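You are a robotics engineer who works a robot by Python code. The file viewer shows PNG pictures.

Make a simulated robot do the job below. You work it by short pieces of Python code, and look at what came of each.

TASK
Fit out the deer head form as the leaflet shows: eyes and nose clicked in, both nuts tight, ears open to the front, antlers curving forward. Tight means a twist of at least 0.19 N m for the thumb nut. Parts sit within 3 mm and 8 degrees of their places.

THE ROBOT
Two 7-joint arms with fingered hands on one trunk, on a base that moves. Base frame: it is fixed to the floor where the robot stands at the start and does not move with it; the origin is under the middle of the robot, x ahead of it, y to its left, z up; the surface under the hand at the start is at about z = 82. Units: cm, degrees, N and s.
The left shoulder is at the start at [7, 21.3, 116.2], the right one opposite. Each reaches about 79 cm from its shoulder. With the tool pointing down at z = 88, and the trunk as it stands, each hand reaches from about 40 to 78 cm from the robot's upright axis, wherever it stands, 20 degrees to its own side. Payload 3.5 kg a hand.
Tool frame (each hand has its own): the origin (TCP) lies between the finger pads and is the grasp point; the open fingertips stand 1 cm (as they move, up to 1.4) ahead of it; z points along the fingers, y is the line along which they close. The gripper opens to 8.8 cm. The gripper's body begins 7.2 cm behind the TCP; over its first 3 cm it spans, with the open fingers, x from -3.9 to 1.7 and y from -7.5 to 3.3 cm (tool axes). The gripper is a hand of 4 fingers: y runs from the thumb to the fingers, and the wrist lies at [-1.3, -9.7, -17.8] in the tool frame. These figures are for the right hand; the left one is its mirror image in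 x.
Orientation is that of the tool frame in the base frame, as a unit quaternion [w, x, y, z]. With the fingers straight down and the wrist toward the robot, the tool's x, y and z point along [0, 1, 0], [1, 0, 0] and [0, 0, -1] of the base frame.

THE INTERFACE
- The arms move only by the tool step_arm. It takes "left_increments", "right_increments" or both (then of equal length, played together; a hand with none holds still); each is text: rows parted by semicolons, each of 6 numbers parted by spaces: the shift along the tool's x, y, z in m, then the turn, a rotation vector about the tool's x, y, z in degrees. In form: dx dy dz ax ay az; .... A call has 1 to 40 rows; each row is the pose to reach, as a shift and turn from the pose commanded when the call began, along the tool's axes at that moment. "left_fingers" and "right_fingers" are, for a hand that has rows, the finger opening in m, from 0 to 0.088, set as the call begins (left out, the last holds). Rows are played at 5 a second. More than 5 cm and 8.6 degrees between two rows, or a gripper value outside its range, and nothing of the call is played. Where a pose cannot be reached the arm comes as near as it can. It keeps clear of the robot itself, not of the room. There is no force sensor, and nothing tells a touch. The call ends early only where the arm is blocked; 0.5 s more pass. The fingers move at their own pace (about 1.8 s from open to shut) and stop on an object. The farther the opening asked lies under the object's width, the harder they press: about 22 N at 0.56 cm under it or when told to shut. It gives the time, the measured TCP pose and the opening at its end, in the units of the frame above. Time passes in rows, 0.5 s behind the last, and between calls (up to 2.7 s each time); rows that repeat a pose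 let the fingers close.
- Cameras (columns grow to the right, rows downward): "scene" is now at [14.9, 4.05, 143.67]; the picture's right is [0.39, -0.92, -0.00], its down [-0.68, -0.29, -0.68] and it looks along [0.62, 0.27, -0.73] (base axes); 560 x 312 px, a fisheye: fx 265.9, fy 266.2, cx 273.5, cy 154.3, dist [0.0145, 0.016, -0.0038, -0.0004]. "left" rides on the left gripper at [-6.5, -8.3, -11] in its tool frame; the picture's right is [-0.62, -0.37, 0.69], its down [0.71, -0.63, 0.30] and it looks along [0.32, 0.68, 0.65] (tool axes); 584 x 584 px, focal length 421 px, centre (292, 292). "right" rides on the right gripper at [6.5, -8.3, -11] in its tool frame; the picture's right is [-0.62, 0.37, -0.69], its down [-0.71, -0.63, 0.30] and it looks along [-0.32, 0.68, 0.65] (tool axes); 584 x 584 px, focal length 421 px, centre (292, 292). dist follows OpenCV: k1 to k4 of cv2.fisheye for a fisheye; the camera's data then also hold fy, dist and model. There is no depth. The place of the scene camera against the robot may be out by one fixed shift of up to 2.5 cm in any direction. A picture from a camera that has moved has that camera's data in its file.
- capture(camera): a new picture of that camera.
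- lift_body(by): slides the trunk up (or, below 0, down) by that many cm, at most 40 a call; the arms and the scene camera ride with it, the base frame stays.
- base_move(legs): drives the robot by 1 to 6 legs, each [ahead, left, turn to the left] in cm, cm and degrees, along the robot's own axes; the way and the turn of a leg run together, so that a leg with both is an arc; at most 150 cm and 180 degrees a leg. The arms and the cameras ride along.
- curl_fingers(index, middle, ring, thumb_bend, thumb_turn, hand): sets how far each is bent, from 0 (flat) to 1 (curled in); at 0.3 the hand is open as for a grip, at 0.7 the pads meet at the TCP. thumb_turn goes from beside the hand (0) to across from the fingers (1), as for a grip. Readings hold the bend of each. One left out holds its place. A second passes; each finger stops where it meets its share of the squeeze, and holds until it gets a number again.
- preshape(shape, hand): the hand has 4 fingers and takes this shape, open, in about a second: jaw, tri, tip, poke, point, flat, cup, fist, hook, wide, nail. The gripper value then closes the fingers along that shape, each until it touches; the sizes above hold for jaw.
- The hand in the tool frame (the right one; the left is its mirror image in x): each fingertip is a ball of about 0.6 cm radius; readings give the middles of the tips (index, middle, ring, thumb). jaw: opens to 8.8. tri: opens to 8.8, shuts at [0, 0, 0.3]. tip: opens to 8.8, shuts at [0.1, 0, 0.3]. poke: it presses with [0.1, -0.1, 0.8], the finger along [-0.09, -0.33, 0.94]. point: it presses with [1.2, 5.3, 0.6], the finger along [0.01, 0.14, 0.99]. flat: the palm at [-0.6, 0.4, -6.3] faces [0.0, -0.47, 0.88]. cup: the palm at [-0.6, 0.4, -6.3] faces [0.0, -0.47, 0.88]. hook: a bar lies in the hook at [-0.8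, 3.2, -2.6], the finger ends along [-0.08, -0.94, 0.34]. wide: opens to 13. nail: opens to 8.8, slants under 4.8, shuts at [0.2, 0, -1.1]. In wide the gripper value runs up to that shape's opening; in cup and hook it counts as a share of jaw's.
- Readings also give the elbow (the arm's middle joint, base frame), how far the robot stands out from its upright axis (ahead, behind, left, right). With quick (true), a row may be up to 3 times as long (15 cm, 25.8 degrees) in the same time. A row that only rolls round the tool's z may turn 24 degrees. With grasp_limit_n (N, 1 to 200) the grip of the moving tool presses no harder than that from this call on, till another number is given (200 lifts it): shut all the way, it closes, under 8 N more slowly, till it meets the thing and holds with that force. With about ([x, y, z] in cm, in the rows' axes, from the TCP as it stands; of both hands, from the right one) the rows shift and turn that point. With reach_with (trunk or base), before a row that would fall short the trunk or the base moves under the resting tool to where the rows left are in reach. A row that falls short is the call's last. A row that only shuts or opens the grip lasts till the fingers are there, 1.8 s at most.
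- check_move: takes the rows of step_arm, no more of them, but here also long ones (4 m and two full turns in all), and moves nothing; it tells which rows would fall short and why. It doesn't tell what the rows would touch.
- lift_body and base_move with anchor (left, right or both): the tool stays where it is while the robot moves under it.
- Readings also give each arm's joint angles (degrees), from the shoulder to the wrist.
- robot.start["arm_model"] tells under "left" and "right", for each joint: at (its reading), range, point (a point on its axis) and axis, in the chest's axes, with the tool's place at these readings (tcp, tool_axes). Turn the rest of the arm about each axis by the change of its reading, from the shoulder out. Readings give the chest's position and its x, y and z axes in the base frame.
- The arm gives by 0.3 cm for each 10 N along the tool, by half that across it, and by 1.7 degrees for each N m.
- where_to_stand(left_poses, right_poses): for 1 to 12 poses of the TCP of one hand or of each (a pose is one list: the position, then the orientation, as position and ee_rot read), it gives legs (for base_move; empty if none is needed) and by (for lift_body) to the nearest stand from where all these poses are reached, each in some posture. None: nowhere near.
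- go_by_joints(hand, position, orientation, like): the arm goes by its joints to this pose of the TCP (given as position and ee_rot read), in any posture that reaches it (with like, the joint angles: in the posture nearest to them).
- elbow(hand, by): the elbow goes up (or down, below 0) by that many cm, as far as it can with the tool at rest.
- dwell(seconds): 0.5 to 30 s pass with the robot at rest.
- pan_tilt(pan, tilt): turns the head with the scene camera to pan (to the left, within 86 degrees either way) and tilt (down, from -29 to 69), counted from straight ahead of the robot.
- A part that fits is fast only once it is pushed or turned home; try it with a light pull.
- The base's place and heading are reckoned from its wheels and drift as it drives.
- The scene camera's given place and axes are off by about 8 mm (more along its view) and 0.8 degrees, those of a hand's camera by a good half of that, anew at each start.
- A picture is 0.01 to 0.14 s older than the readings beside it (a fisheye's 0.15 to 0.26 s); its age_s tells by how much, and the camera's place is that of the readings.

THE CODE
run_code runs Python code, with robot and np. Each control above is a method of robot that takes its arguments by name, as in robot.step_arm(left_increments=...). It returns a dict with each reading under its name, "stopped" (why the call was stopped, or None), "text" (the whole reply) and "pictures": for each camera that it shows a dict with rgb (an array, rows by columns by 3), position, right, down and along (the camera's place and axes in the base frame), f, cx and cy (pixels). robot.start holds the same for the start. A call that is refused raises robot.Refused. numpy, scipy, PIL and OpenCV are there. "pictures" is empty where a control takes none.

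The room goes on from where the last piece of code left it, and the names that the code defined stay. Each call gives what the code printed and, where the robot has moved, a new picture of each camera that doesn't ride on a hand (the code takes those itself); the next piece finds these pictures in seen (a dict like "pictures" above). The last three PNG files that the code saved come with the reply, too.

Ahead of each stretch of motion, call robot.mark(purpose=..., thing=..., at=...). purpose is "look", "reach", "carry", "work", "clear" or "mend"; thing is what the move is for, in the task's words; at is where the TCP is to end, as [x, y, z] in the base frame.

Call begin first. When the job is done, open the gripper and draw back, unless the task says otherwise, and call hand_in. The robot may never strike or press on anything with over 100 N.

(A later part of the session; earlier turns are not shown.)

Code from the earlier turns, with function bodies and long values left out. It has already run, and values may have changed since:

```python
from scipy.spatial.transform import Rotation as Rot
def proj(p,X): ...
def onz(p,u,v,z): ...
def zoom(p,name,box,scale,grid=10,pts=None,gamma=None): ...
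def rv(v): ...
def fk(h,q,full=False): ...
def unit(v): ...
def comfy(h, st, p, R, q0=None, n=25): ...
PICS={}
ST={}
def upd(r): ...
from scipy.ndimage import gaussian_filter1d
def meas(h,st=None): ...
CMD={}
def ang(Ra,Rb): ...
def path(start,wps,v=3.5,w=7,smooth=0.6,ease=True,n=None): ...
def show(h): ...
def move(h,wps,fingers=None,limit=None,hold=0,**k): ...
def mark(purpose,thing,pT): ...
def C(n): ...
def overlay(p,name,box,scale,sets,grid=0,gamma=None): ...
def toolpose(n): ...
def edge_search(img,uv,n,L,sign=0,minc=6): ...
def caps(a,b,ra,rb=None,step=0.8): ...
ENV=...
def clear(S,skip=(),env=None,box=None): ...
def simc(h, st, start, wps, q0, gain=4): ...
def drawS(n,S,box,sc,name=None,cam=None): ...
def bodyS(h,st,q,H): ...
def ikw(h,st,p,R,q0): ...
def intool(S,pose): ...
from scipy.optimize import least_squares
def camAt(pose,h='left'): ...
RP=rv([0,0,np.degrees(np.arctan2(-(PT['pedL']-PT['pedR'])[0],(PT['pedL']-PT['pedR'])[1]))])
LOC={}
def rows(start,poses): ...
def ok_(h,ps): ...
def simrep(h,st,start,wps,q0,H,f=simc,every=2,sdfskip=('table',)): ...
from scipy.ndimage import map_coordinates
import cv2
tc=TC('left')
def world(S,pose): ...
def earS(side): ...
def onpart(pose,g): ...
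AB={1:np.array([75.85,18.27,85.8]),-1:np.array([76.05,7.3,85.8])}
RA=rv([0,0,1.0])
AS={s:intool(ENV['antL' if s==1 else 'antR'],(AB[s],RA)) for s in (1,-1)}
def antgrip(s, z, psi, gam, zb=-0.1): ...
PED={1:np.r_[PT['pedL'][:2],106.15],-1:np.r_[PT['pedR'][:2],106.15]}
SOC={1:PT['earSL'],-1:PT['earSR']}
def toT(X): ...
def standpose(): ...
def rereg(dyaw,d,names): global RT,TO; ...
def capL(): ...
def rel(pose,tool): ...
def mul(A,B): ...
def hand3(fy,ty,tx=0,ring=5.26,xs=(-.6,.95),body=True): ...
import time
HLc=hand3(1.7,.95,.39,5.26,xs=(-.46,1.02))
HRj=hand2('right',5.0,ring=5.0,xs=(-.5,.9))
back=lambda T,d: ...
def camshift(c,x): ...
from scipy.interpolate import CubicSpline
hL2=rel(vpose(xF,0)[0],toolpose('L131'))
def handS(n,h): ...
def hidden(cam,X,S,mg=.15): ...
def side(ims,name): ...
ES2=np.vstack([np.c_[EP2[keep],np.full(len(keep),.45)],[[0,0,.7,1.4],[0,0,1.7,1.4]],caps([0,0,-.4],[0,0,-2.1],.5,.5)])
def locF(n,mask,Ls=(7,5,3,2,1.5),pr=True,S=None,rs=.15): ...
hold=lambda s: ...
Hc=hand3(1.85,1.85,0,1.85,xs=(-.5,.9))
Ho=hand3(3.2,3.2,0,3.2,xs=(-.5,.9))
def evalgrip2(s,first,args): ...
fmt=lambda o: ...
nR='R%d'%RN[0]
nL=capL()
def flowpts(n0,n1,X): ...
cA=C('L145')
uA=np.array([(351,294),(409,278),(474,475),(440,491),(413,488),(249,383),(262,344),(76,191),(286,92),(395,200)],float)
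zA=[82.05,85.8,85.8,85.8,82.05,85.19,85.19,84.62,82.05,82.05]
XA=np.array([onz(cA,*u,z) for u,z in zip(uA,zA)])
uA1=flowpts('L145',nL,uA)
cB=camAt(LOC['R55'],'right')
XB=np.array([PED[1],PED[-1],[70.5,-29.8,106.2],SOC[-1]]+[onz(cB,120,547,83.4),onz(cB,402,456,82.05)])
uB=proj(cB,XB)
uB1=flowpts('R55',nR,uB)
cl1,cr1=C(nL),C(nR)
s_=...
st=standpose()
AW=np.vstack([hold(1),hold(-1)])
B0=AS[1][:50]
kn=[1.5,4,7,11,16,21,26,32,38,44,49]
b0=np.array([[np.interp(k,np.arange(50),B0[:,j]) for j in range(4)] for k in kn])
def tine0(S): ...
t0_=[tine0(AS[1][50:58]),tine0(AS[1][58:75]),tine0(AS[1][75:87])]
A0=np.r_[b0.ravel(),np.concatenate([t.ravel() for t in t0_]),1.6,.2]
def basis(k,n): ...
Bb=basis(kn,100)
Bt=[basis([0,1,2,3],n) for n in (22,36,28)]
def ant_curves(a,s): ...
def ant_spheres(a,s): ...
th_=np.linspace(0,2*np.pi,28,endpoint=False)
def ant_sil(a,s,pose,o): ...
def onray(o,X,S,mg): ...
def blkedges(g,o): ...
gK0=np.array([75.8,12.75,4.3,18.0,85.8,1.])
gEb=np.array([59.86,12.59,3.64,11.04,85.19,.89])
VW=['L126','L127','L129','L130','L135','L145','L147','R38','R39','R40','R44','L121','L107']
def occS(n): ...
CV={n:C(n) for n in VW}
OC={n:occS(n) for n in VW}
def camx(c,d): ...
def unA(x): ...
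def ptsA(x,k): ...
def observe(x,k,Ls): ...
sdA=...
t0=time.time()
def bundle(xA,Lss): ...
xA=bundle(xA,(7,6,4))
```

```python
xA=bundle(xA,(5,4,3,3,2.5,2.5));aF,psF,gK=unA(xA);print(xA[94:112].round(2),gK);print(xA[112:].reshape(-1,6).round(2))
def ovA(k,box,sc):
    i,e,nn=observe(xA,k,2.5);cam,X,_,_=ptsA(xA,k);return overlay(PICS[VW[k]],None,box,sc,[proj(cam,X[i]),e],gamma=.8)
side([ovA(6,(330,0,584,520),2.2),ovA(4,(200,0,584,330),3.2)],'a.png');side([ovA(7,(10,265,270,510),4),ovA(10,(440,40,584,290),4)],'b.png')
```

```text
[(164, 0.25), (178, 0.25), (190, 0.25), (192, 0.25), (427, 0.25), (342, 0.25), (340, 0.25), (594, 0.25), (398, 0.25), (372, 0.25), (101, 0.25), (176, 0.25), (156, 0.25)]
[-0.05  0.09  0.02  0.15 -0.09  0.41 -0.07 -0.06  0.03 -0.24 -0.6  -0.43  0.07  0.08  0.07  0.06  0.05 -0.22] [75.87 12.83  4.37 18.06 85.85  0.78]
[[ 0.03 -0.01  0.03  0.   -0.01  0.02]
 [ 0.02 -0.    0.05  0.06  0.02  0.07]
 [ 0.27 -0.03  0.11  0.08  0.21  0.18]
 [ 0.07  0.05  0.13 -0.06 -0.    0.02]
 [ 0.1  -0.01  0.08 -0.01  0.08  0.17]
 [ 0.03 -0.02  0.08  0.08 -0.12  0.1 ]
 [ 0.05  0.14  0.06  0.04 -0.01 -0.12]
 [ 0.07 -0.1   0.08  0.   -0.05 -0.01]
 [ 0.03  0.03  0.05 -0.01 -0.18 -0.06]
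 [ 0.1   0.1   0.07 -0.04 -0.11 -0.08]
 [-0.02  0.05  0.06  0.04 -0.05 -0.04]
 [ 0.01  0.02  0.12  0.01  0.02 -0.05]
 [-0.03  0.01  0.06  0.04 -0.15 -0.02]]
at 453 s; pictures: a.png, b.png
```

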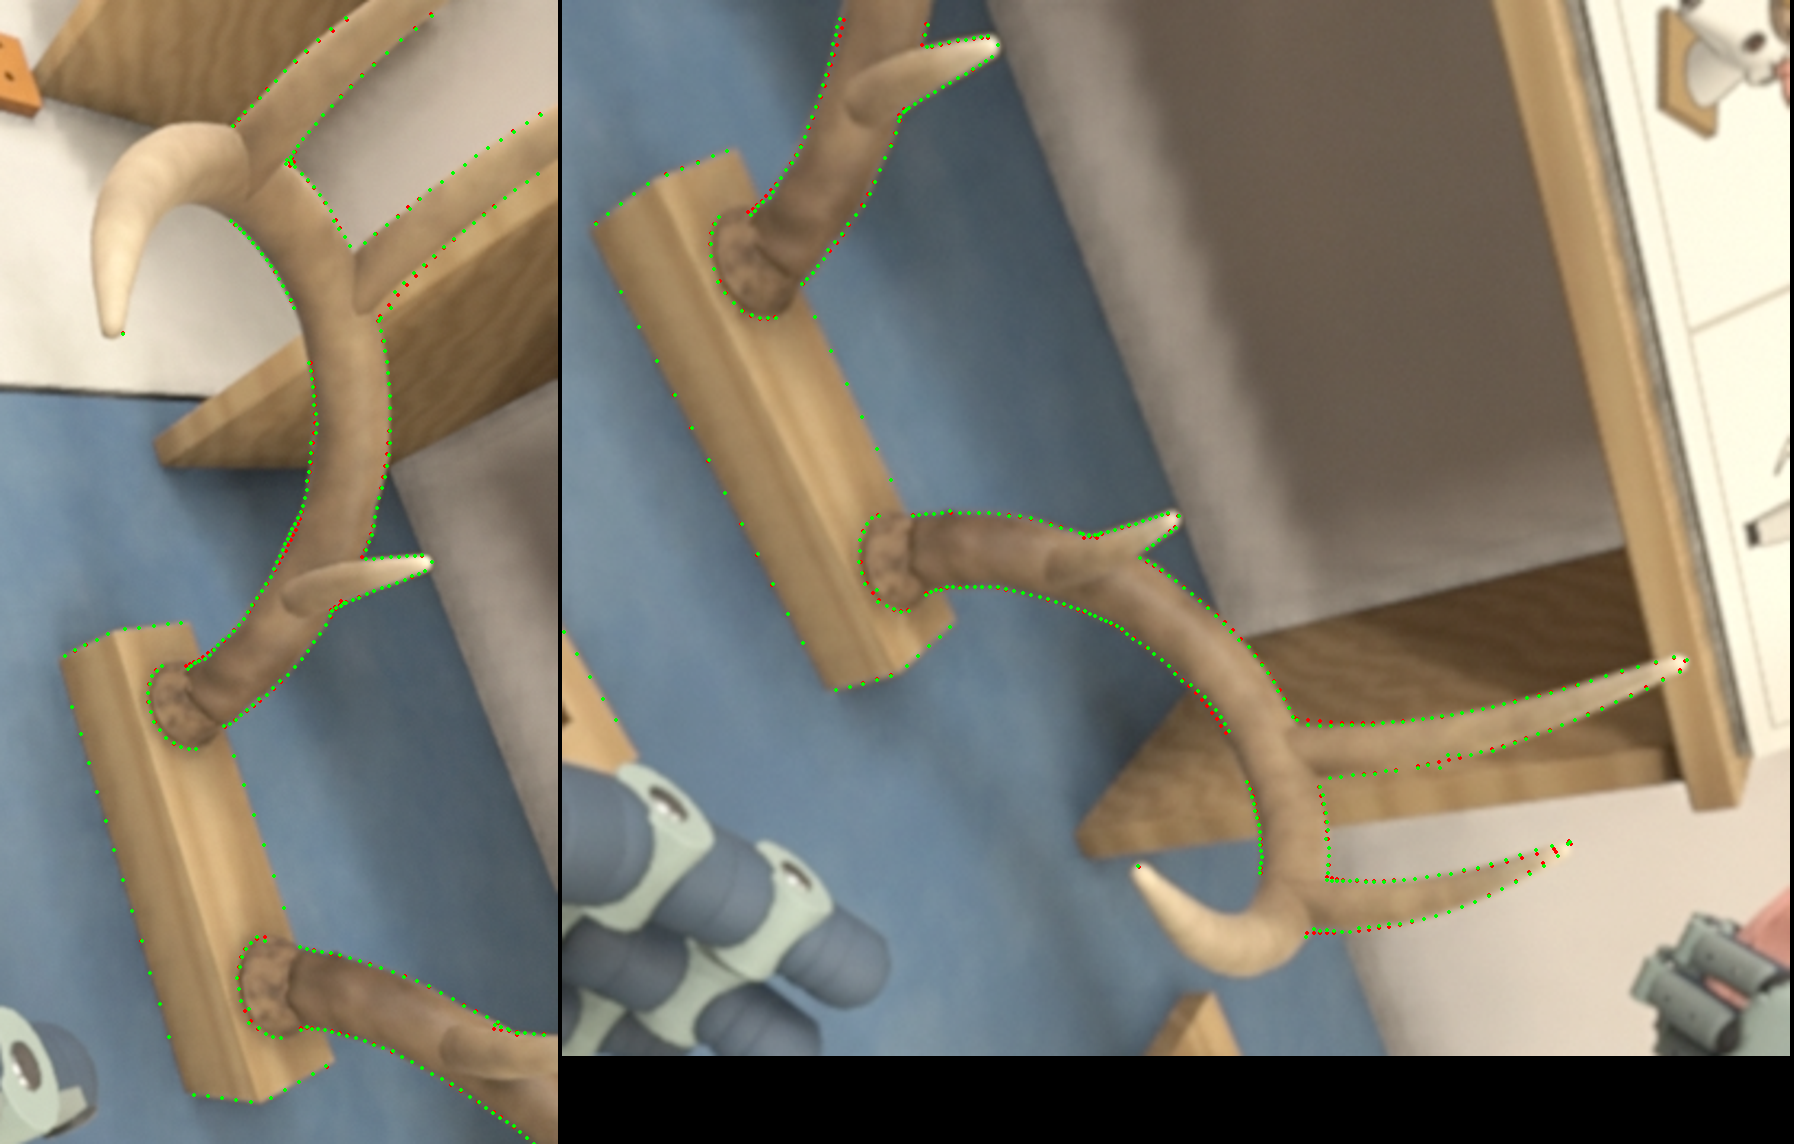

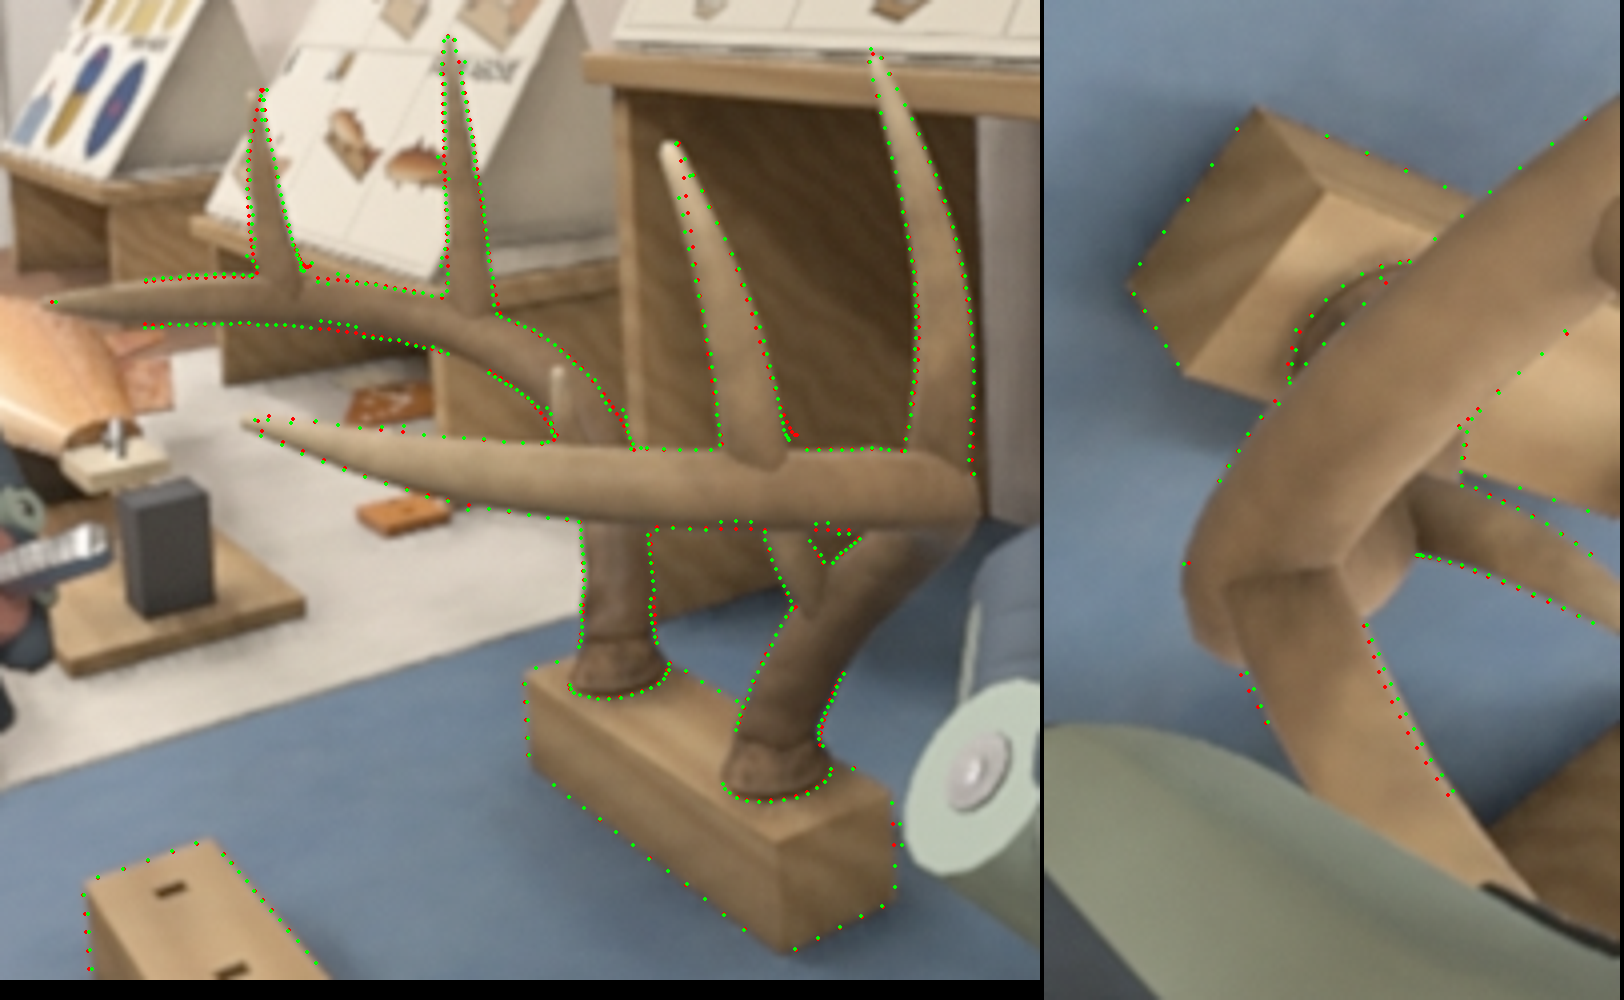

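```python
AS={s:ant_spheres(aF,s) for s in(1,-1)};print(aF[:44].reshape(11,4).round(2),aF[44:60].reshape(4,4).round(2),aF[92:])
def beam(s,z):
    B=ant_curves(aF,s)[0][:45];f=lambda z:np.array([np.interp(z,B[:,2],B[:,k]) for k in range(3)]);return f(z),unit(f(z+1.1)-f(z-1.4))
hold=lambda s:world(AS[s],psF[s]);ENV['antL'],ENV['antR']=hold(1),hold(-1)
stA=st
for a in ((4.4,5,7),(4.2,5,7),(4.2,8,4),(4.3,2,4)): print(a,fmt(evalgrip2(1,True,a)))
for a in ((4.2,-47,5),(4.0,-47,5),(4.2,-49,3),(4.2,-45,8)): print(a,fmt(evalgrip2(-1,False,a)))
GA={1:antgrip(1,4.3,5,5,zb=0),-1:antgrip(-1,4.2,-47,5,zb=0)}
for s in (1,-1): print(intool(ant_curves(aF,s)[0][2:26:3],GA[s]).round(2))
T1=onpart(psF[1],GA[1]);qL=np.array(ST['left_joint angles'])
wps=[back(T1,14),back(T1,6)];Hw=hand3(3.6,3.6,0,3.6,xs=(-.5,.9))
simrep('left',st,CMD['left'],wps+[T1],qL,Hw,every=1,sdfskip=())
```

```text
[[  0.07   0.04   1.41   1.4 ]
 [  0.35   0.37   2.7    1.3 ]
 [  0.81   1.19   4.5    1.26]
 [  1.48   2.86   6.58   1.25]
 [  1.86   4.81   8.33   1.19]
 [  1.33   7.77  10.42   1.15]
 [ -0.47  10.26  12.01   1.06]
 [ -4.09  12.07  13.49   1.02]
 [ -8.44  11.88  14.55   0.92]
 [-12.77   9.44  15.49   0.75]
 [-16.14   5.16  16.65   0.19]] [[ 0.93  1.87  6.36  0.73]
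 [ 0.02  2.04  7.78  0.68]
 [-0.69  1.78 10.02  0.51]
 [-1.02  1.42 11.94  0.23]] [1.79 0.17]
(4.4, 5, 7) {'pick': (47, 'table', (4.5)), 'place': (25, 'earL', (3.3)), 'own': (1.9), 'low': (0.7), 'tq': [3.0, -2.0, -4.4], 'see': False, 'nuts': 5.9, 'blk': 0.9}
(4.2, 5, 7) {'pick': (47, 'table', (4.4)), 'place': (24, 'earL', (3.3)), 'own': (2.1), 'low': (0.6), 'tq': [3.0, -1.9, -4.5], 'see': False, 'nuts': 5.7, 'blk': 0.7}
(4.2, 8, 4) {'pick': (47, 'other', (4.3)), 'place': (22, 'earL', (3.3)), 'own': (2.3), 'low': (0.6), 'tq': [2.7, -1.7, -4.7], 'see': False, 'nuts': 5.4, 'blk': 0.7}
(4.3, 2, 4) {'pick': (47, 'table', (4.4)), 'place': (24, 'earL', (3.1)), 'own': (2.2), 'low': (0.6), 'tq': [2.8, -2.2, -4.5], 'see': False, 'nuts': 5.7, 'blk': 0.8}
(4.2, -47, 5) {'pick': (53, 'table', (6.3)), 'place': (38, 'other', (1.7)), 'own': (2.2), 'low': (2.5), 'tq': [-2.8, 1.9, 4.5], 'see': True, 'nuts': 3.8, 'blk': 2.8}
(4.0, -47, 5) {'pick': (52, 'table', (6.0)), 'place': (39, 'other', (1.5)), 'own': (2.4), 'low': (2.2), 'tq': [-2.7, 2.0, 4.6], 'see': True, 'nuts': 3.6, 'blk': 2.5}
(4.2, -49, 3) {'pick': (50, 'table', (6.2)), 'place': (42, 'other', (1.3)), 'own': (2.2), 'low': (2.4), 'tq': [-2.6, 2.1, 4.5], 'see': True, 'nuts': 3.8, 'blk': 2.7}
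(4.2, -45, 8) {'pick': (57, 'table', (6.4)), 'place': (34, 'other', (2.0)), 'own': (1.7), 'low': (2.6), 'tq': [-3.0, 1.7, 4.5], 'see': True, 'nuts': 3.9, 'blk': 2.8}
[[ 3.24  0.36  0.29  1.35]
 [ 2.44  0.17  0.19  1.3 ]
 [ 1.52  0.04  0.09  1.28]
 [ 0.52  0.   -0.01  1.27]
 [-0.51  0.08 -0.08  1.26]
 [-1.5   0.25 -0.15  1.26]
 [-2.4   0.46 -0.2   1.25]
 [-3.15  0.67 -0.25  1.23]]
[[ 3.11 -0.2   0.48  1.35]
 [ 2.32 -0.09  0.27  1.3 ]
 [ 1.41 -0.02  0.09  1.28]
 [ 0.41 -0.   -0.01  1.27]
 [-0.63 -0.06 -0.03  1.26]
 [-1.63 -0.18  0.03  1.26]
 [-2.54 -0.31  0.12  1.25]
 [-3.3  -0.46  0.22  1.23]]
0 [56.2 15.8 99.2] antL 6.3 e 0.01 [151.  52. -68. 113. -42.  37.  69.]
1 [58.7 17.5 97.7] antL 5.4 e 0.01 [148.  54. -60. 107. -30.  39.  78.]
2 [61.3 19.1 96.3] antL 5.1 e 0.01 [145.  58. -50. 100. -17.  39.  84.]
3 [64.  20.2 95. ] antL 4.5 e 0.00 [142.  63. -40.  93.  -7.  37.  85.]
4 [67.  20.3 93.8] antL 4.6 e 0.00 [136.  68. -27.  85.  -0.  34.  82.]
5 [70.2 20.2 92.8] antL 4.3 e 0.00 [123.  71.  -8.  75.   4.  30.  79.]
6 [73.4 20.  91.7] antblk 2.0 e 0.00 [105.  68.   9.  65.   6.  26.  82.]
7 [75.8 19.8 90.9] antblk 1.0 e 0.00 [94. 63. 15. 55.  7. 21. 87.]
8 [76.7 19.7 90.6] antblk 0.7 e 0.00 [90. 61. 17. 50.  7. 18. 89.]
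at 453 s; pictures: none, as the robot has not moved
```

```python
for a in ((4.35,3,0),(4.35,5,0)): print(a,fmt(evalgrip2(1,True,a)))
GA[1]=antgrip(1,4.35,3,0,zb=-.08);print(intool(ant_curves(aF,1)[0][2:20:3],GA[1]).round(2))
T1=onpart(psF[1],GA[1]);wps=[back(T1,14),back(T1,6)]
simrep('left',st,CMD['left'],wps,qL,hand3(5,5,0,5,xs=(-.5,.9)),every=2,sdfskip=())
ok_('left',path(CMD['left'],wps+[T1]))
mark('reach','antler',T1[0])
upd(robot.preshape(shape='jaw',hand='left'))
move('left',wps,fingers=5.0,limit=200,v=3);nL=capL();print(nL,ST['left_fingertips'])
zoom(PICS[nL],'a.png',(0,0,584,584),2,0,gamma=.9);
```

```text
(4.35, 3, 0) {'pick': (48, 'table', (4.4)), 'place': (22, 'earL', (3.1)), 'own': (2.2), 'low': (0.6), 'tq': [2.4, -2.1, -4.7], 'see': False, 'nuts': 5.2, 'blk': 0.8}
(4.35, 5, 0) {'pick': (48, 'table', (4.5)), 'place': (21, 'earL', (3.2)), 'own': (2.2), 'low': (0.7), 'tq': [2.4, -1.9, -4.7], 'see': False, 'nuts': 5.2, 'blk': 0.8}
[[ 3.32  0.37 -0.03  1.35]
 [ 2.51  0.18 -0.06  1.3 ]
 [ 1.59  0.04 -0.08  1.28]
 [ 0.58 -0.   -0.08  1.27]
 [-0.45  0.08 -0.07  1.26]
 [-1.45  0.24 -0.05  1.26]]
0 [56.  15.7 99.1] antL 6.3 e 0.01 [151.  53. -69. 113. -44.  37.  68.]
2 [60.2 18.5 96. ] antL 6.3 e 0.00 [146.  61. -53. 102. -25.  43.  78.]
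4 [65.  20.3 93.5] antL 6.1 e 0.00 [142.  72. -33.  88.  -9.  41.  77.]
6 [70.  20.1 92.2] antblk 4.3 e 0.00 [114.  79.   8.  75.  -1.  36.  68.]
left at [70.74 19.85 92.03] err [-0.18 -0.22  0.01] rot err [ 0.03 -0.01  0.05] open 5.0 q [161.6, 102.6, -9.8, 73.5, 1.2, 35.5, 32.8]
L148 [[-0.54, 3.11, 0.28], [0.89, 3.13, 0.36], [2.33, 3.13, -0.02], [0.0, -3.06, 0.35]]
at 457 s; pictures: scene, a.png
```

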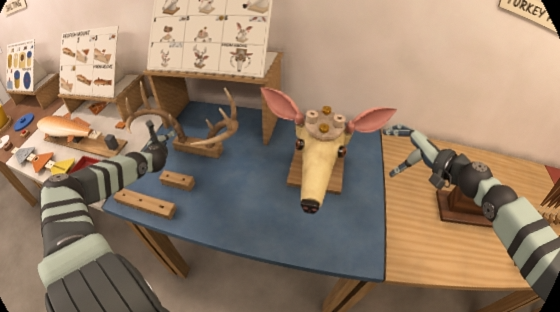

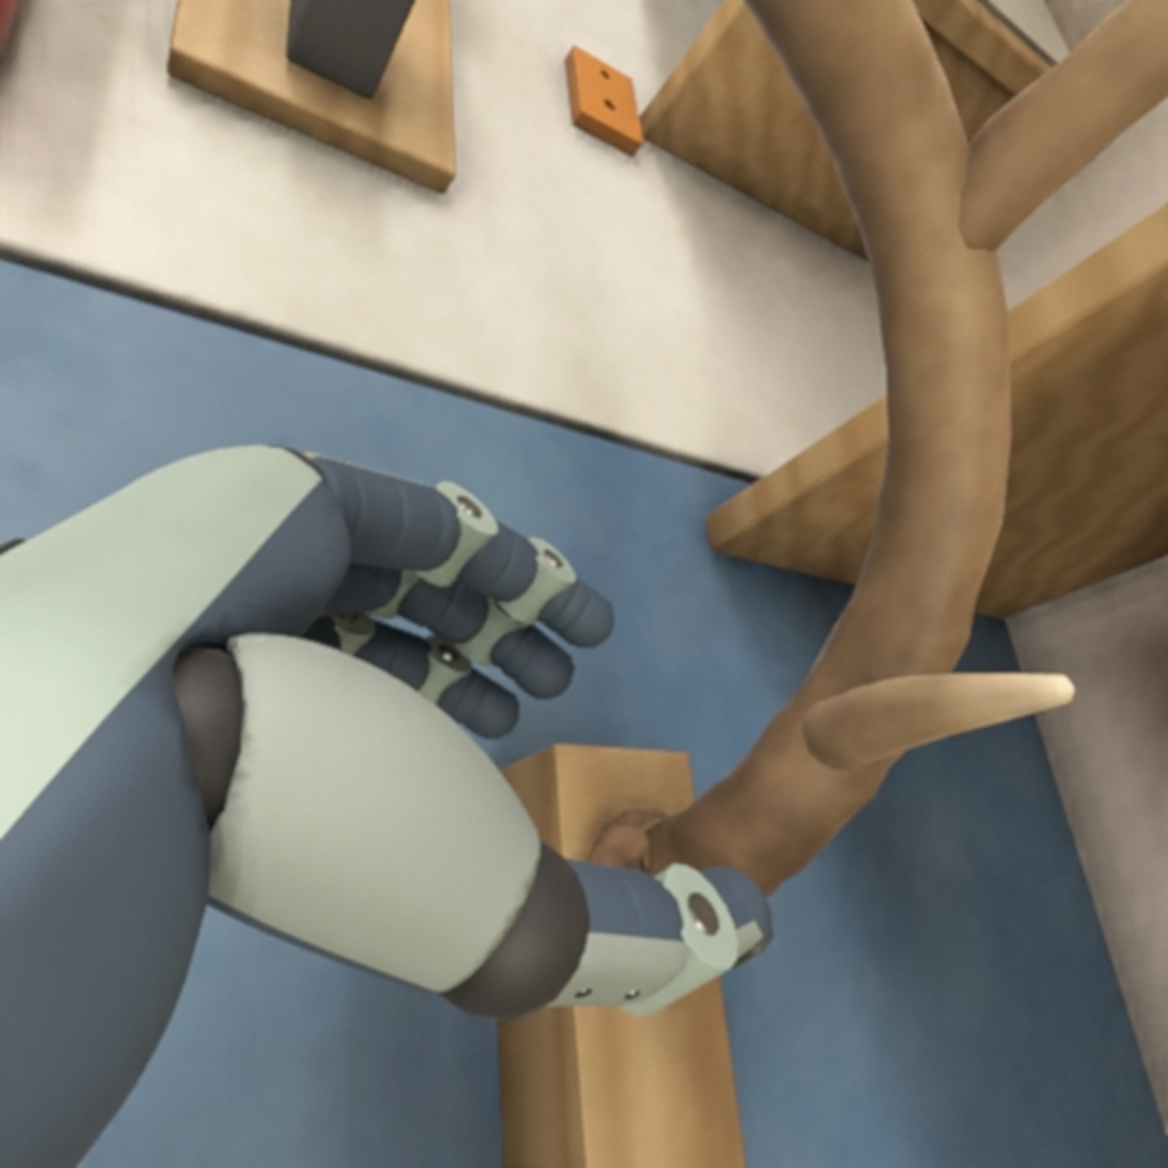

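```python
def edge_search2(img,uv,n,L,minc=3):
    # as edge_search, with a sub-step peak
    s=np.arange(-L,L+.01,.25);X=uv[:,None,:]+s[None,:,None]*n[:,None,:];s2=np.arange(-L-3,L+3.01,.25);X=uv[:,None,:]+s2[None,:,None]*n[:,None,:]
    prof=np.stack([map_coordinates(img[...,k],[X[...,1],X[...,0]],order=1,mode='nearest') for k in range(3)],-1)
    m=np.linalg.norm(gaussian_filter1d(prof,3,axis=1,order=1,mode='nearest')*4,axis=2);pk=np.zeros_like(m,bool);pk[:,1:-1]=(m[:,1:-1]>=m[:,:-2])&(m[:,1:-1]>m[:,2:])
    sc=np.where(pk&(np.abs(s2)<=L),m*np.exp(-.5*(s2/(1.2*L))**2),0);i=np.clip(sc.argmax(1),1,len(s2)-2);j=np.arange(len(i));a,b,c=m[j,i-1],m[j,i],m[j,i+1]
    d=s2[i]+.25*np.clip(.5*(a-c)/np.minimum(a-2*b+c,-1e-6),-.5,.5);return uv+d[:,None]*n,(sc.max(1)>0)&(b>minc)
def fitA(vs,s,pose,Ls=(12,9,6,4,3,2.5,2.5),sd=(.5,6),pr=True,ctr=(.8,0,4.3),extra=None,burr=True):
    x=np.zeros(6);c0=pose[0]+pose[1]@np.array(ctr);P=lambda x:(rv(x[3:])@(pose[0]-c0)+c0+x[:3],rv(x[3:])@pose[1])
    for L in Ls:
        obs=[];ps=P(x);SA=np.vstack([world(c,ps) for c in ant_curves(aF,s)])
        for n,cam,S in vs:
            o=cam['position'];X,T,M,Nn=ant_sil(aF,s,ps,o);ok=(M>.55)&~onray(o,X+Nn*.22,SA,0)&((X-o)@cam['along']>3)&~hidden(cam,X,S,.3);uv=proj(cam,X);ok&=(uv.min(1)>5)&(uv.max(1)<578)
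            if not burr: ok[-len(th_):]=False
            X,T,uv=X[ok],T[ok],uv[ok];t=proj(cam,X+.01*T)-uv;nn=np.c_[t[:,1],-t[:,0]]/np.linalg.norm(t,axis=1)[:,None];dist=np.linalg.norm(X-o,axis=1)
            e,g=edge_search2(PICS[n]['rgb'].astype(float),uv,nn,L*min(1,20/np.median(dist))+.5 if L>3 else L);obs.append((cam,((X-ps[0])@ps[1])[g],e[g],nn[g],np.hypot(.3,.035*421/dist[g])))
        c=max(L*.35,1.2)
        raw=lambda x:[((proj(cam,X@P(x)[1].T+P(x)[0])-e)*nn).sum(1)/w for cam,X,e,nn,w in obs]
        def res(x):
            r=np.concatenate(raw(x));return np.r_[np.sign(r)*c*np.sqrt(np.log1p((r/c)**2)),x[:3]/sd[0],x[3:]/sd[1],extra(P(x)) if extra else []]
        s_=least_squares(res,x,x_scale=[.1]*3+[1]*3,max_nfev=15);x=s_.x
    if pr: print([len(o[1]) for o in obs],'med px',[round(float(np.median(np.abs(r*o[4]))),2) for r,o in zip(raw(x),obs)],'d',x.round(2),'sd',np.sqrt(np.diag(np.linalg.pinv(s_.jac.T@s_.jac))).round(2))
    fitA.e=[o[2] for o in obs];fitA.uv=[proj(o[0],o[1]@P(x)[1].T+P(x)[0]) for o in obs];return P(x)
hA=fitA([(nL,tc,handS(nL,'left'))],1,rel(psF[1],toolpose(nL)));overlay(PICS[nL],'a.png',(250,0,584,500),2.5,[fitA.uv[0],fitA.e[0]],gamma=.9)
d=mul(hA,GA[1]);print('to the grip',d[0],np.degrees(Rot.from_matrix(d[1]).as_rotvec()))
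qL=np.array(ST['left_joint angles']);print('elbow',toT(ST['left_elbow']));S=bodyS('left',st,qL,Ho)[0];print({k:round(v,1) for k,v in clear(S).items() if v<9})
for sd in ([120,70,-10,75,0,30,70],[95,80,30,75,0,30,60]): r=comfy('left',st,*CMD['left'],q0=sd,n=0);print(r[1].round(),rv([0,0,st[2]])@r[2]+[st[0],st[1],st[3]])
```

```text
[140] med px [0.7] d [ 0.07 -0.08 -0.22  0.13 -0.08  0.  ] sd [0.01 0.03 0.06 0.28 0.18 0.09]
to the grip [0.06 0.09 5.88] [ 0.1  -0.02 -0.07]
elbow [ 28.28  12.08 115.34]
{'antR': np.float64(8.4), 'antL': np.float64(4.1), 'table': np.float64(6.1), 'antblk': np.float64(3.9), 'earblk': np.float64(5.3)}
[111.  73.   3.  72.  -1.  34.  79.] [ 36.38   7.91 123.01]
[97. 82. 31. 72.  0. 34. 62.] [ 33.34  10.24 120.69]
at 457 s; pictures: a.png
```

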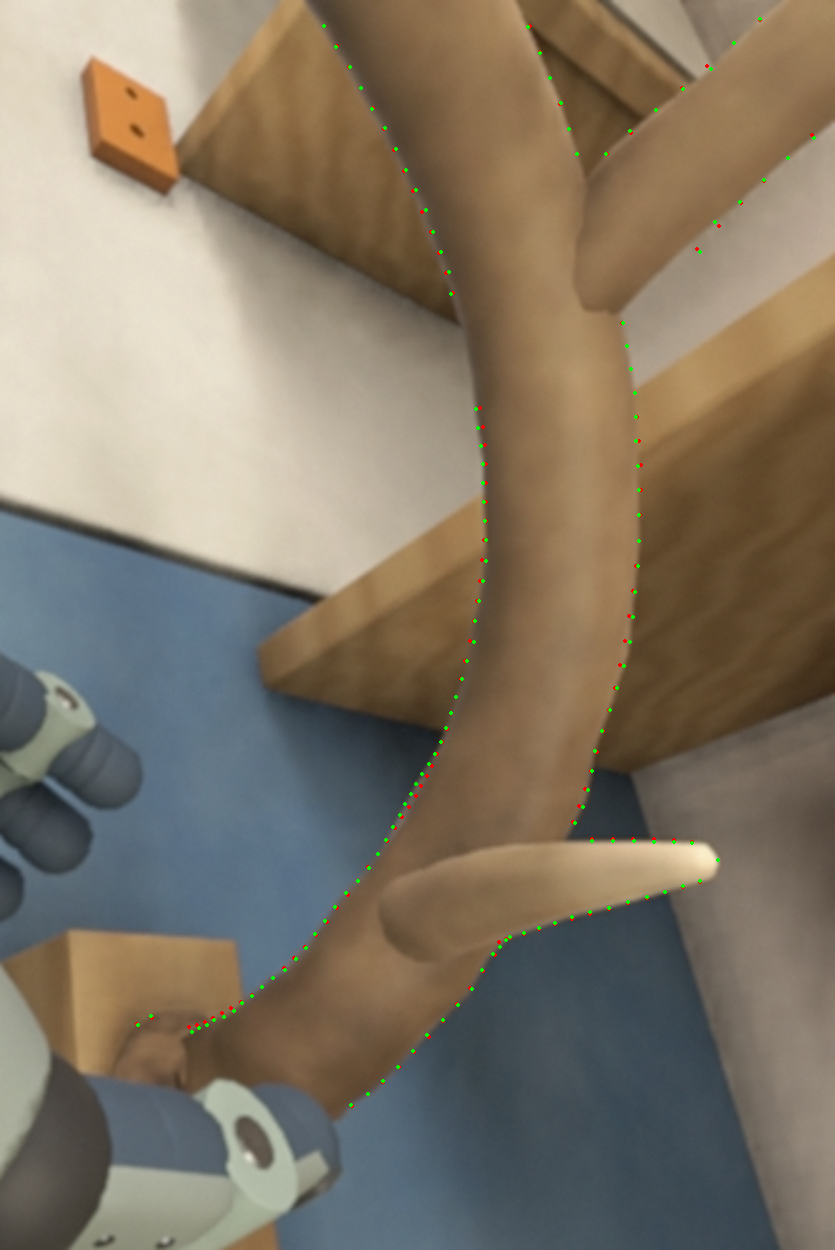

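```python
c=CMD['left'];Tg=mul(c,d);Tup=(Tg[0]+[0,0,4],Tg[1]);T2=onpart((PED[1]+[0,0,5],RP),GA[1])
for q0 in (qL,r[1],comfy('left',st,*c,q0=[125,65,-15,75,0,30,70],n=0)[1]):
    q=q0;print('from',q.round(),(rv([0,0,st[2]])@fk('left',q,True)[2][3]+[st[0],st[1],st[3]]).round(1))
    for i,P in enumerate(path(c,[Tg],n=3)+path(Tg,[Tup],n=2)+path(Tup,[(Tup[0]+[-8,-3,8],Tg[1]),(np.array([62,0,116.]),Tg[1]),T2],n=8)):
        q2=ikw('left',st,*P,q);print('  ',P[0].round(1),q2.round(),np.abs(q2-q).max().round());q=q2
```

```text
from [162. 103. -10.  74.   1.  36.  33.] [ 28.5  12.  115. ]
   [72.8 20.  91.5] [167. 108.  -8.  67.   2.  32.  24.] 8.0
   [74.7 19.9 91.1] [167. 108.  -8.  63.   3.  30.  24.] 4.0
   [76.6 19.8 90.6] [167. 108.  -8.  60.   3.  28.  24.] 3.0
   [76.6 19.8 92.6] [167. 107.  -5.  62.   5.  29.  24.] 2.0
   [76.6 19.8 94.6] [167. 105.  -3.  64.   8.  31.  24.] 2.0
   [73.7 18.7 97.5] [166. 103.   0.  75.  12.  38.  28.] 11.0
   [ 68.   15.1 103.9] [137. 113.  46. 100.  28.  52.  26.] 46.0
   [ 65.1   8.  109.6] [161. 113.  42. 114.  75.  66.  56.] 47.0
   [ 62.6   0.8 115.1] [167. 116.  41. 128.  81.  70.  62.] 14.0
   [ 66.   -7.5 116. ] [149.  41.  21. 120.  80.  30. 137.] 75.0
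   [ 70.6 -15.9 116. ] [136.  26.  29. 103.  79.  22. 137.] 17.0
   [ 74.  -22.2 116. ] [128.  16.  33.  86.  77.  16. 132.] 17.0
   [ 75.3 -24.8 116. ] [125.  12.  33.  78.  77.  14. 129.] 8.0
from [97. 82. 31. 72.  0. 34. 62.] [ 33.3  10.2 120.7]
   [72.8 20.  91.5] [93. 76. 31. 66.  1. 32. 69.] 7.0
   [74.7 19.9 91.1] [87. 71. 32. 59.  3. 28. 75.] 7.0
   [76.6 19.8 90.6] [82. 66. 34. 50.  4. 24. 80.] 9.0
   [76.6 19.8 92.6] [88. 69. 33. 55.  5. 25. 75.] 7.0
   [76.6 19.8 94.6] [95. 72. 32. 58.  7. 26. 71.] 7.0
   [73.7 18.7 97.5] [115.  85.  29.  75.  11.  34.  55.] 20.0
   [ 68.   15.1 103.9] [133. 111.  47. 100.  28.  52.  29.] 26.0
   [ 65.1   8.  109.6] [155. 110.  45. 114.  74.  64.  60.] 46.0
   [ 62.6   0.8 115.1] [ 46.  99. 144. 128.  81.  51.  95.] 109.0
   [ 66.   -7.5 116. ] [ 51.  84. 144. 124.  81.  60.  87.] 15.0
   [ 70.6 -15.9 116. ] [ 55.  57. 144. 107.  81.  84.  74.] 27.0
   [ 74.  -22.2 116. ] [ 63.  34. 144.  84.  81. 102.  67.] 23.0
   [ 75.3 -24.8 116. ] [ 68.  27. 144.  72.  81. 105.  66.] 11.0
from [111.  72.   2.  72.  -1.  35.  80.] [ 36.7   7.6 123.2]
   [72.8 20.  91.5] [102.  68.   8.  66.   1.  32.  85.] 9.0
   [74.7 19.9 91.1] [94. 64. 13. 59.  2. 28. 89.] 8.0
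   [76.6 19.8 90.6] [87. 61. 17. 50.  3. 24. 93.] 9.0
   [76.6 19.8 92.6] [94. 63. 14. 55.  4. 24. 90.] 8.0
   [76.6 19.8 94.6] [102.  65.  12.  59.   6.  25.  86.] 8.0
   [73.7 18.7 97.5] [129.  73.  -1.  75.   9.  32.  73.] 27.0
   [ 68.   15.1 103.9] [167.  63. -35. 101.  15.  40.  82.] 38.0
   [ 65.1   8.  109.6] [166.  47. -28. 118.  33.  42. 106.] 23.0
   [ 62.6   0.8 115.1] [167.  36. -12. 129.  55.  36. 128.] 22.0
   [ 66.   -7.5 116. ] [152.  27.   6. 122.  64.  25. 141.] 18.0
   [ 70.6 -15.9 116. ] [140.  16.  16. 105.  66.  15. 142.] 16.0
   [ 74.  -22.2 116. ] [132.   8.  20.  89.  67.   8. 138.] 17.0
   [ 75.3 -24.8 116. ] [129.   4.  20.  81.  67.   4. 136.] 8.0
at 457 s; pictures: none, as the robot has not moved
```

```python
HA=np.vstack([Hc,intool(AS[1],GA[1]),intool(caps([0,0,-.3],[0,0,-2.6],.7),GA[1])])
envC={k:v for k,v in ENV.items() if k!='antL'};envC['right']=bodyS('right',st,np.array(ST['right_joint angles']),HRj)[0]
at_=lambda p,yaw=0:onpart((np.array(p,float),rv([0,0,yaw])@RP),GA[1])
for wp in ([at_([75.8,18.3,89.5]),at_([74,17,103]),at_([73.5,11,113.5]),at_([73.5,-3,117]),at_([74,-19,114.5]),at_(PED[1]+[0,0,6])],):
    ps=path(Tg,wp,v=3.5)
    for q0 in (qL,np.array([111,72,2,72,-1,35,80.])):
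        q=simc('left',st,c,[Tg],q0)[-1][0]
        for i,(q,e) in enumerate(simc('left',st,Tg,wp,q)):
            S,p,R=bodyS('left',st,q,HA);cl=clear(S,env=envC);k=min(cl,key=cl.get)
            if i%2==0: print(i,p.round(1),k,round(cl[k],1),'e %.2f'%e,q.round())
    print(robot.check_move(left_increments=rows(c,path(c,[Tg],n=3)+ps+[at_(PED[1])]))['text'])
```

```text
0 [71.2 25.  92.2] table 2.1 e 8.33 [169. 118.  11.  61.   6.  30.   3.]
2 [73.9 21.8 99.1] antblk 5.4 e 3.64 [169. 112.  15.  70.  15.  37.  10.]
4 [ 75.2  18.5 105.9] shelf 5.7 e 0.00 [157.  94.  17.  77.  28.  37.  37.]
6 [ 74.8  15.9 112.2] leaf0 7.3 e 0.01 [152.  94.  36.  83.  43.  43.  39.]
8 [ 74.5  12.1 117.7] shelf 8.7 e 0.01 [151.  86.  43.  86.  59.  44.  52.]
10 [ 74.5   5.8 120. ] antR 6.3 e 0.00 [146.  75.  44.  90.  70.  43.  73.]
12 [ 74.5  -0.9 121.5] antR 3.6 e 0.00 [143.  61.  43.  92.  77.  38.  92.]
14 [ 74.7  -7.7 120.9] antR 7.1 e 0.00 [139.  46.  39.  93.  79.  31. 108.]
16 [ 74.9 -14.6 119.8] earL 5.6 e 0.00 [135.  31.  35.  90.  78.  23. 120.]
18 [ 75.2 -21.3 118.1] top 4.2 e 0.00 [130.  17.  32.  83.  76.  15. 127.]
20 [ 75.3 -24.8 117. ] top 2.2 e 0.00 [128.   9.  28.  79.  73.   9. 131.]
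0 [76.7 19.8 92.2] antblk -1.6 e 0.00 [93. 62. 15. 54.  4. 24. 90.]
2 [76.1 19.3 99. ] antblk 5.3 e 0.01 [123.  70.   4.  68.  10.  26.  76.]
4 [ 75.2  18.5 105.9] shelf 5.7 e 0.01 [154.  71. -11.  78.  20.  27.  70.]
6 [ 74.8  15.9 112.2] leaf0 7.4 e 0.01 [163.  60. -18.  85.  27.  25.  80.]
8 [ 74.5  12.1 117.7] shelf 8.7 e 0.00 [165.  50. -17.  90.  34.  21.  89.]
10 [ 74.5   5.8 120. ] antR 6.3 e 0.00 [161.  42. -10.  95.  42.  20. 100.]
12 [ 74.5  -0.9 121.5] antR 3.6 e 0.00 [156.  34.  -1.  98.  50.  18. 111.]
14 [ 74.7  -7.7 120.9] antR 7.1 e 0.00 [149.  27.   8.  97.  57.  15. 121.]
16 [ 74.9 -14.6 119.8] earL 5.6 e 0.00 [141.  18.  14.  94.  61.  11. 129.]
18 [ 75.2 -21.3 118.1] top 4.2 e 0.01 [134.   8.  17.  86.  64.   5. 134.]
20 [ 75.3 -24.8 117. ] top 2.2 e 0.00 [131.   2.  17.  81.  64.   1. 137.]
left hand would fall short: row 1, 2, 3, 4, 5, 6, 7 (row 1: joint 1 at its end (1 is at the shoulder); short by 0.4 cm and 0.0 degrees; another posture of the arm reaches the last pose; with reach_with the robot looks for a place from which the rows are in reach)
left fingertips at the last pose, as now bent (base frame): [[78.2, 7.3, 109.9], [78.1, 6.5, 108.7], [77.8, 5.7, 107.6], [80.5, 2.1, 112.5]]
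at 457 s; pictures: scene
```

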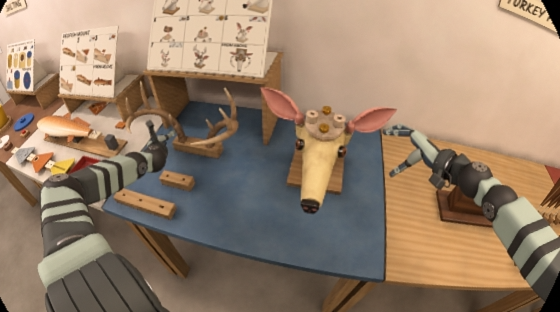

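```python
mark('reach','antler',Tg[0])
r=robot.elbow(hand='left',by=8);upd(r);print(ST['left_joint angles'],toT(ST['left_elbow']));show('left')
print(robot.check_move(left_increments=rows(c,path(c,[Tg],n=3)+ps+[at_(PED[1])]))['text'])
nL=capL();hA=fitA([(nL,tc,handS(nL,'left'))],1,hA);d=mul(hA,GA[1]);print('to the grip',d[0],np.degrees(Rot.from_matrix(d[1]).as_rotvec()))
```

```text
[167.3, 99.1, -20.7, 73.3, 0.7, 35.4, 38.9] [ 29.19  12.02 116.45]
left at [70.76 19.87 92.05] err [-0.16 -0.19  0.03] rot err [ 0.03 -0.01  0.05] open 5.0 q [167.3, 99.1, -20.7, 73.3, 0.7, 35.4, 38.9]
left hand would fall short: row 1, 2, 3, 4, 5, 6, 7 (row 1: joint 1 at its end (1 is at the shoulder); short by 0.4 cm and 0.0 degrees; another posture of the arm reaches the last pose; with reach_with the robot looks for a place from which the rows are in reach)
left fingertips at the last pose, as now bent (base frame): [[78.2, 7.3, 109.9], [78.1, 6.5, 108.7], [77.8, 5.7, 107.6], [80.5, 2.1, 112.5]]
[139] med px [0.67] d [ 0.04 -0.02 -0.01  0.04  0.09 -0.08] sd [0.01 0.03 0.06 0.29 0.18 0.09]
to the grip [0.1  0.08 5.87] [ 0.15  0.07 -0.15]
at 458 s; pictures: scene
```

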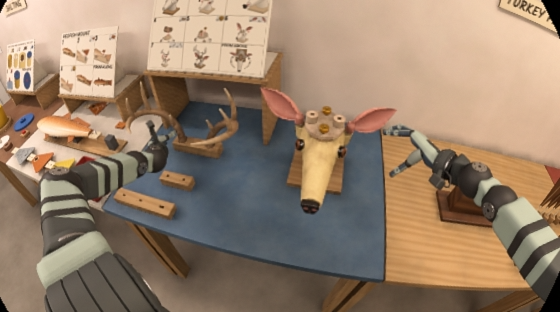

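```python
qL=np.array(ST['left_joint angles']);c=CMD['left']
def selfmotion(h,st,T,q,sign,n=30,step=10):
    out=[];prev=None
    for _ in range(n):
        pp,RR,pts,axs=fk(h,q,True);N=np.linalg.svd(np.r_[np.cross(axs,pp-pts).T,15*axs.T])[2][-1]
        N=N*(np.sign(N[0])*sign if prev is None else np.sign(N@prev));prev=N;q=ikw(h,st,*T,q+N*step);out.append((q,rv([0,0,st[2]])@fk(h,q,True)[2][3]+[st[0],st[1],st[3]]))
    return out
sm=selfmotion('left',st,c,qL,-1,22)
for q,e in sm:
    o=simc('left',st,c,[Tg,(Tg[0]+[0,0,4],Tg[1])],q,gain=0);print(q.round(),e.round(1),'->',o[2][0].round(),'e %.2f'%max(x[1] for x in o))
qt=comfy('left',st,*c,q0=[111,72,2,72,-1,35,80],n=0)[1]
for f in np.linspace(0,1,6): q=qL+(qt-qL)*f;S,p,R=bodyS('left',st,q,Ho);print((p-c[0]).round(1),round(ang(R,c[1]),1),round(min(clear(S).values()),1))
```

```text
[164. 102. -13.  72.   1.  35.  34.] [ 28.8  11.8 115.1] -> [169. 110.  -4.  62.   4.  30.  19.] e 7.12
[162. 105.  -6.  72.   2.  35.  28.] [ 28.1  11.8 113.8] -> [169. 110.  -4.  62.   4.  30.  19.] e 7.12
[161. 109.  -0.  72.   2.  35.  22.] [ 27.3  11.6 112.3] -> [169. 120.  13.  62.   5.  31.   0.] e 7.32
[162. 113.   5.  72.   2.  35.  15.] [ 26.6  11.1 110.6] -> [169. 122.  17.  65.   5.  30.  -4.] e 7.29
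[163. 118.  10.  72.   2.  35.   7.] [ 26.   10.5 108.9] -> [169. 110.  -3.  62.   4.  30.  18.] e 6.84
[165. 122.  15.  72.   2.  35.  -0.] [ 25.5   9.6 107.2] -> [169. 117.   9.  62.   6.  31.   5.] e 7.61
[167. 127.  19.  72.   3.  36.  -8.] [ 25.2   8.6 105.5] -> [169. 117.   9.  62.   6.  31.   5.] e 7.61
[167. 127.  19.  72.   3.  36.  -8.] [ 25.2   8.5 105.4] -> [169. 117.   9.  62.   6.  31.   5.] e 7.61
[167. 127.  19.  72.   3.  36.  -8.] [ 25.2   8.5 105.4] -> [169. 117.   9.  62.   6.  31.   5.] e 7.61
[167. 127.  19.  72.   3.  36.  -8.] [ 25.2   8.5 105.4] -> [169. 117.   9.  62.   6.  31.   5.] e 7.61
[167. 127.  19.  72.   3.  36.  -8.] [ 25.2   8.5 105.4] -> [169. 117.   9.  62.   6.  31.   5.] e 7.61
[167. 127.  19.  72.   3.  36.  -8.] [ 25.2   8.5 105.4] -> [169. 117.   9.  62.   6.  31.   5.] e 7.61
[167. 127.  19.  72.   3.  36.  -8.] [ 25.2   8.5 105.4] -> [169. 117.   9.  62.   6.  31.   5.] e 7.61
[167. 127.  19.  72.   3.  36.  -8.] [ 25.2   8.5 105.4] -> [169. 117.   9.  62.   6.  31.   5.] e 7.61
[167. 127.  19.  72.   3.  36.  -8.] [ 25.2   8.5 105.4] -> [169. 117.   9.  62.   6.  31.   5.] e 7.61
[167. 127.  19.  72.   3.  36.  -8.] [ 25.2   8.5 105.4] -> [169. 117.   9.  62.   6.  31.   5.] e 7.61
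[167. 127.  19.  72.   3.  36.  -8.] [ 25.2   8.5 105.4] -> [169. 117.   9.  62.   6.  31.   5.] e 7.61
[167. 127.  19.  72.   3.  36.  -8.] [ 25.2   8.5 105.4] -> [169. 117.   9.  62.   6.  31.   5.] e 7.61
[167. 127.  19.  72.   3.  36.  -8.] [ 25.2   8.5 105.4] -> [169. 117.   9.  62.   6.  31.   5.] e 7.61
[167. 127.  19.  72.   3.  36.  -8.] [ 25.2   8.5 105.4] -> [169. 117.   9.  62.   6.  31.   5.] e 7.61
[167. 127.  19.  72.   3.  36.  -8.] [ 25.2   8.5 105.4] -> [169. 117.   9.  62.   6.  31.   5.] e 7.61
[167. 127.  19.  72.   3.  36.  -8.] [ 25.2   8.5 105.4] -> [169. 117.   9.  62.   6.  31.   5.] e 7.61
[-0.2 -0.2  0.2] 0.3 3.8
[-1.4  3.   1.6] 3.2 3.9
[-1.7  4.5  2.8] 4.7 2.8
[-1.3  4.3  3.3] 4.6 2.5
[-0.5  2.7  2.5] 3.1 2.9
[-0. -0.  0.] 0.0 3.6
at 458 s; pictures: none, as the robot has not moved
```

```python
Hn=hand3(3.13,3.06,0,3.13,xs=(-.5,.9));T1=mul(c,d)
def jl(qa,qb,H):
    m=[];dev=0
    for f in np.linspace(0,1,15): S,p,R=bodyS('left',st,qa+(qb-qa)*f,H);cl=clear(S);k=min(cl,key=cl.get);m.append((round(cl[k],1),k))
    return min(m)
for dd in (6,9,12):
    Tt=back(T1,dd)
    for sd in ([111,72,2,72,-1,35,80],[115,55,0,80,0,30,100],[100,60,20,80,0,30,90],[135,55,-30,80,-10,30,100]):
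        q=ikw('left',st,*Tt,sd);print(dd,q.round(),jl(qL,q,Hn))
q=qL
for dd in (7,8,10,12,14,16): q=ikw('left',st,*back(T1,dd),q);print('rows',dd,q.round(),round(min(clear(bodyS('left',st,q,Hn)[0]).values()),1))
for q_,e in selfmotion('left',st,back(T1,16),q,-1,10): print(q_.round(),e.round(1))
```

```text
6 [111.  72.   2.  72.  -1.  34.  80.] (np.float64(2.5), 'antL')
6 [110.  64.  -8.  72.  -2.  35.  93.] (np.float64(1.8), 'antL')
6 [111.  75.   7.  72.  -1.  34.  75.] (np.float64(2.8), 'antL')
6 [109.  61. -12.  72.  -2.  35.  98.] (np.float64(1.5), 'antL')
9 [131.  77. -14.  81.  -4.  38.  72.] (np.float64(3.8), 'antblk')
9 [122.  67. -18.  81.  -5.  39.  87.] (np.float64(3.6), 'antL')
9 [138.  82. -15.  81.  -4.  37.  65.] (np.float64(3.8), 'antblk')
9 [118.  62. -21.  81.  -6.  39.  96.] (np.float64(3.0), 'antL')
12 [144.  74. -33.  88.  -9.  41.  75.] (np.float64(3.8), 'antblk')
12 [132.  67. -30.  88. -10.  42.  86.] (np.float64(3.8), 'antblk')
12 [137.  70. -31.  88.  -9.  42.  80.] (np.float64(3.8), 'antblk')
12 [126.  63. -31.  88. -10.  43.  93.] (np.float64(3.8), 'antblk')
rows 7 [162.  96. -21.  75.  -0.  35.  44.] 4.6
rows 8 [157.  91. -22.  78.  -1.  36.  51.] 5.3
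rows 10 [149.  82. -27.  83.  -5.  38.  64.] 5.7
rows 12 [149.  76. -35.  88.  -9.  41.  71.] 5.8
rows 14 [149.  72. -42.  92. -13.  43.  75.] 5.9
rows 16 [149.  69. -48.  96. -17.  45.  77.] 6.3
[142.  66. -45.  96. -18.  46.  82.] [ 34.8   8.2 129.2]
[135.  62. -43.  96. -18.  47.  87.] [ 36.4   6.8 129.5]
[129.  59. -42.  96. -19.  48.  94.] [ 38.    5.1 129.4]
[123.  54. -42.  96. -19.  49. 101.] [ 39.6   3.3 129.2]
[118.  50. -43.  96. -19.  50. 108.] [ 41.1   1.3 128.7]
[113.  46. -44.  96. -19.  51. 115.] [ 42.4  -0.7 127.9]
[108.  42. -45.  96. -18.  53. 123.] [ 43.5  -2.7 126.9]
[103.  38. -47.  96. -17.  54. 130.] [ 44.4  -4.6 125.6]
[ 99.  34. -49.  96. -15.  55. 138.] [ 45.1  -6.4 124.2]
[ 95.  31. -51.  96. -14.  55. 146.] [ 45.6  -8.2 122.6]
at 458 s; pictures: none, as the robot has not moved
```

```python
Tb=back(T1,11.5);mark('mend','antler',Tb[0])
ok_('left',path(c,[Tb],v=1.5))
move('left',[Tb],v=1.5);print(toT(ST['left_elbow']))
q=np.array(ST['left_joint angles'])
for q_,e in selfmotion('left',st,Tb,q,-1,9): print(q_.round(),e.round(1))
```

```text
left at [65.46 20.27 93.14] err [ 0.05 -0.12 -0.03] rot err [ 0.22 -0.01  0.18] open 5.0 q [147.0, 75.6, -33.1, 87.8, -7.7, 41.2, 72.0]
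[ 32.63  10.27 125.64]
[139.  73. -30.  87.  -8.  41.  77.] [ 34.1   9.5 126.4]
[133.  69. -29.  87.  -9.  41.  83.] [ 35.6   8.2 127. ]
[127.  65. -29.  87.  -9.  42.  90.] [ 37.1   6.6 127.4]
[122.  60. -30.  87. -10.  43.  97.] [ 38.7   4.9 127.6]
[118.  56. -31.  87. -10.  43. 105.] [ 40.2   3.  127.5]
[113.  51. -33.  87. -10.  44. 112.] [ 41.5   1.1 127.2]
[109.  47. -36.  87. -10.  45. 120.] [ 42.7  -0.9 126.5]
[105.  42. -38.  87.  -9.  45. 127.] [ 43.8  -2.8 125.7]
[101.  38. -41.  87.  -9.  46. 135.] [ 44.6  -4.7 124.6]
at 460 s; pictures: scene
```

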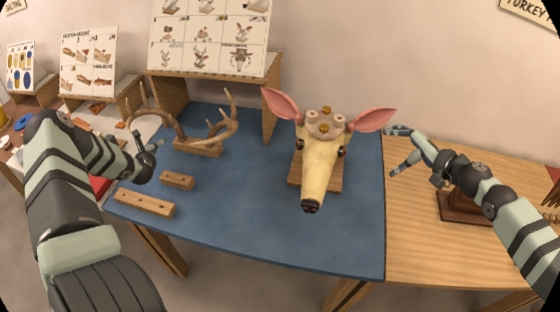

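```python
r=robot.elbow(hand='left',by=2.2);upd(r);print(ST['left_joint angles'],toT(ST['left_elbow']));c=CMD['left']
pin=path(c,[T1],v=2);ps=path(T1,wp,v=3.5)
print(robot.check_move(left_increments=rows(c,pin+ps+[at_(PED[1])]))['text'])
for q,e in simc('left',st,c,[T1],np.array(ST['left_joint angles']),gain=0): print(q.round(),round(e,2))
```

```text
[127.8, 63.4, -30.0, 87.9, -9.2, 42.9, 91.2] [ 37.33   6.47 127.89]
every row is in reach
left fingertips at the last pose, as now bent (base frame): [[78.2, 7.3, 109.9], [78.1, 6.5, 108.7], [77.8, 5.7, 107.6], [80.5, 2.1, 112.5]]
[124.  65. -23.  83.  -7.  40.  90.] 0.0
[114.  66.  -9.  75.  -2.  36.  90.] 0.0
[101.  64.   3.  64.   1.  31.  93.] 0.01
[92. 60.  9. 55.  3. 26. 97.] 0.01
[88. 58. 11. 50.  3. 23. 99.] 0.0
at 462 s; pictures: scene
```

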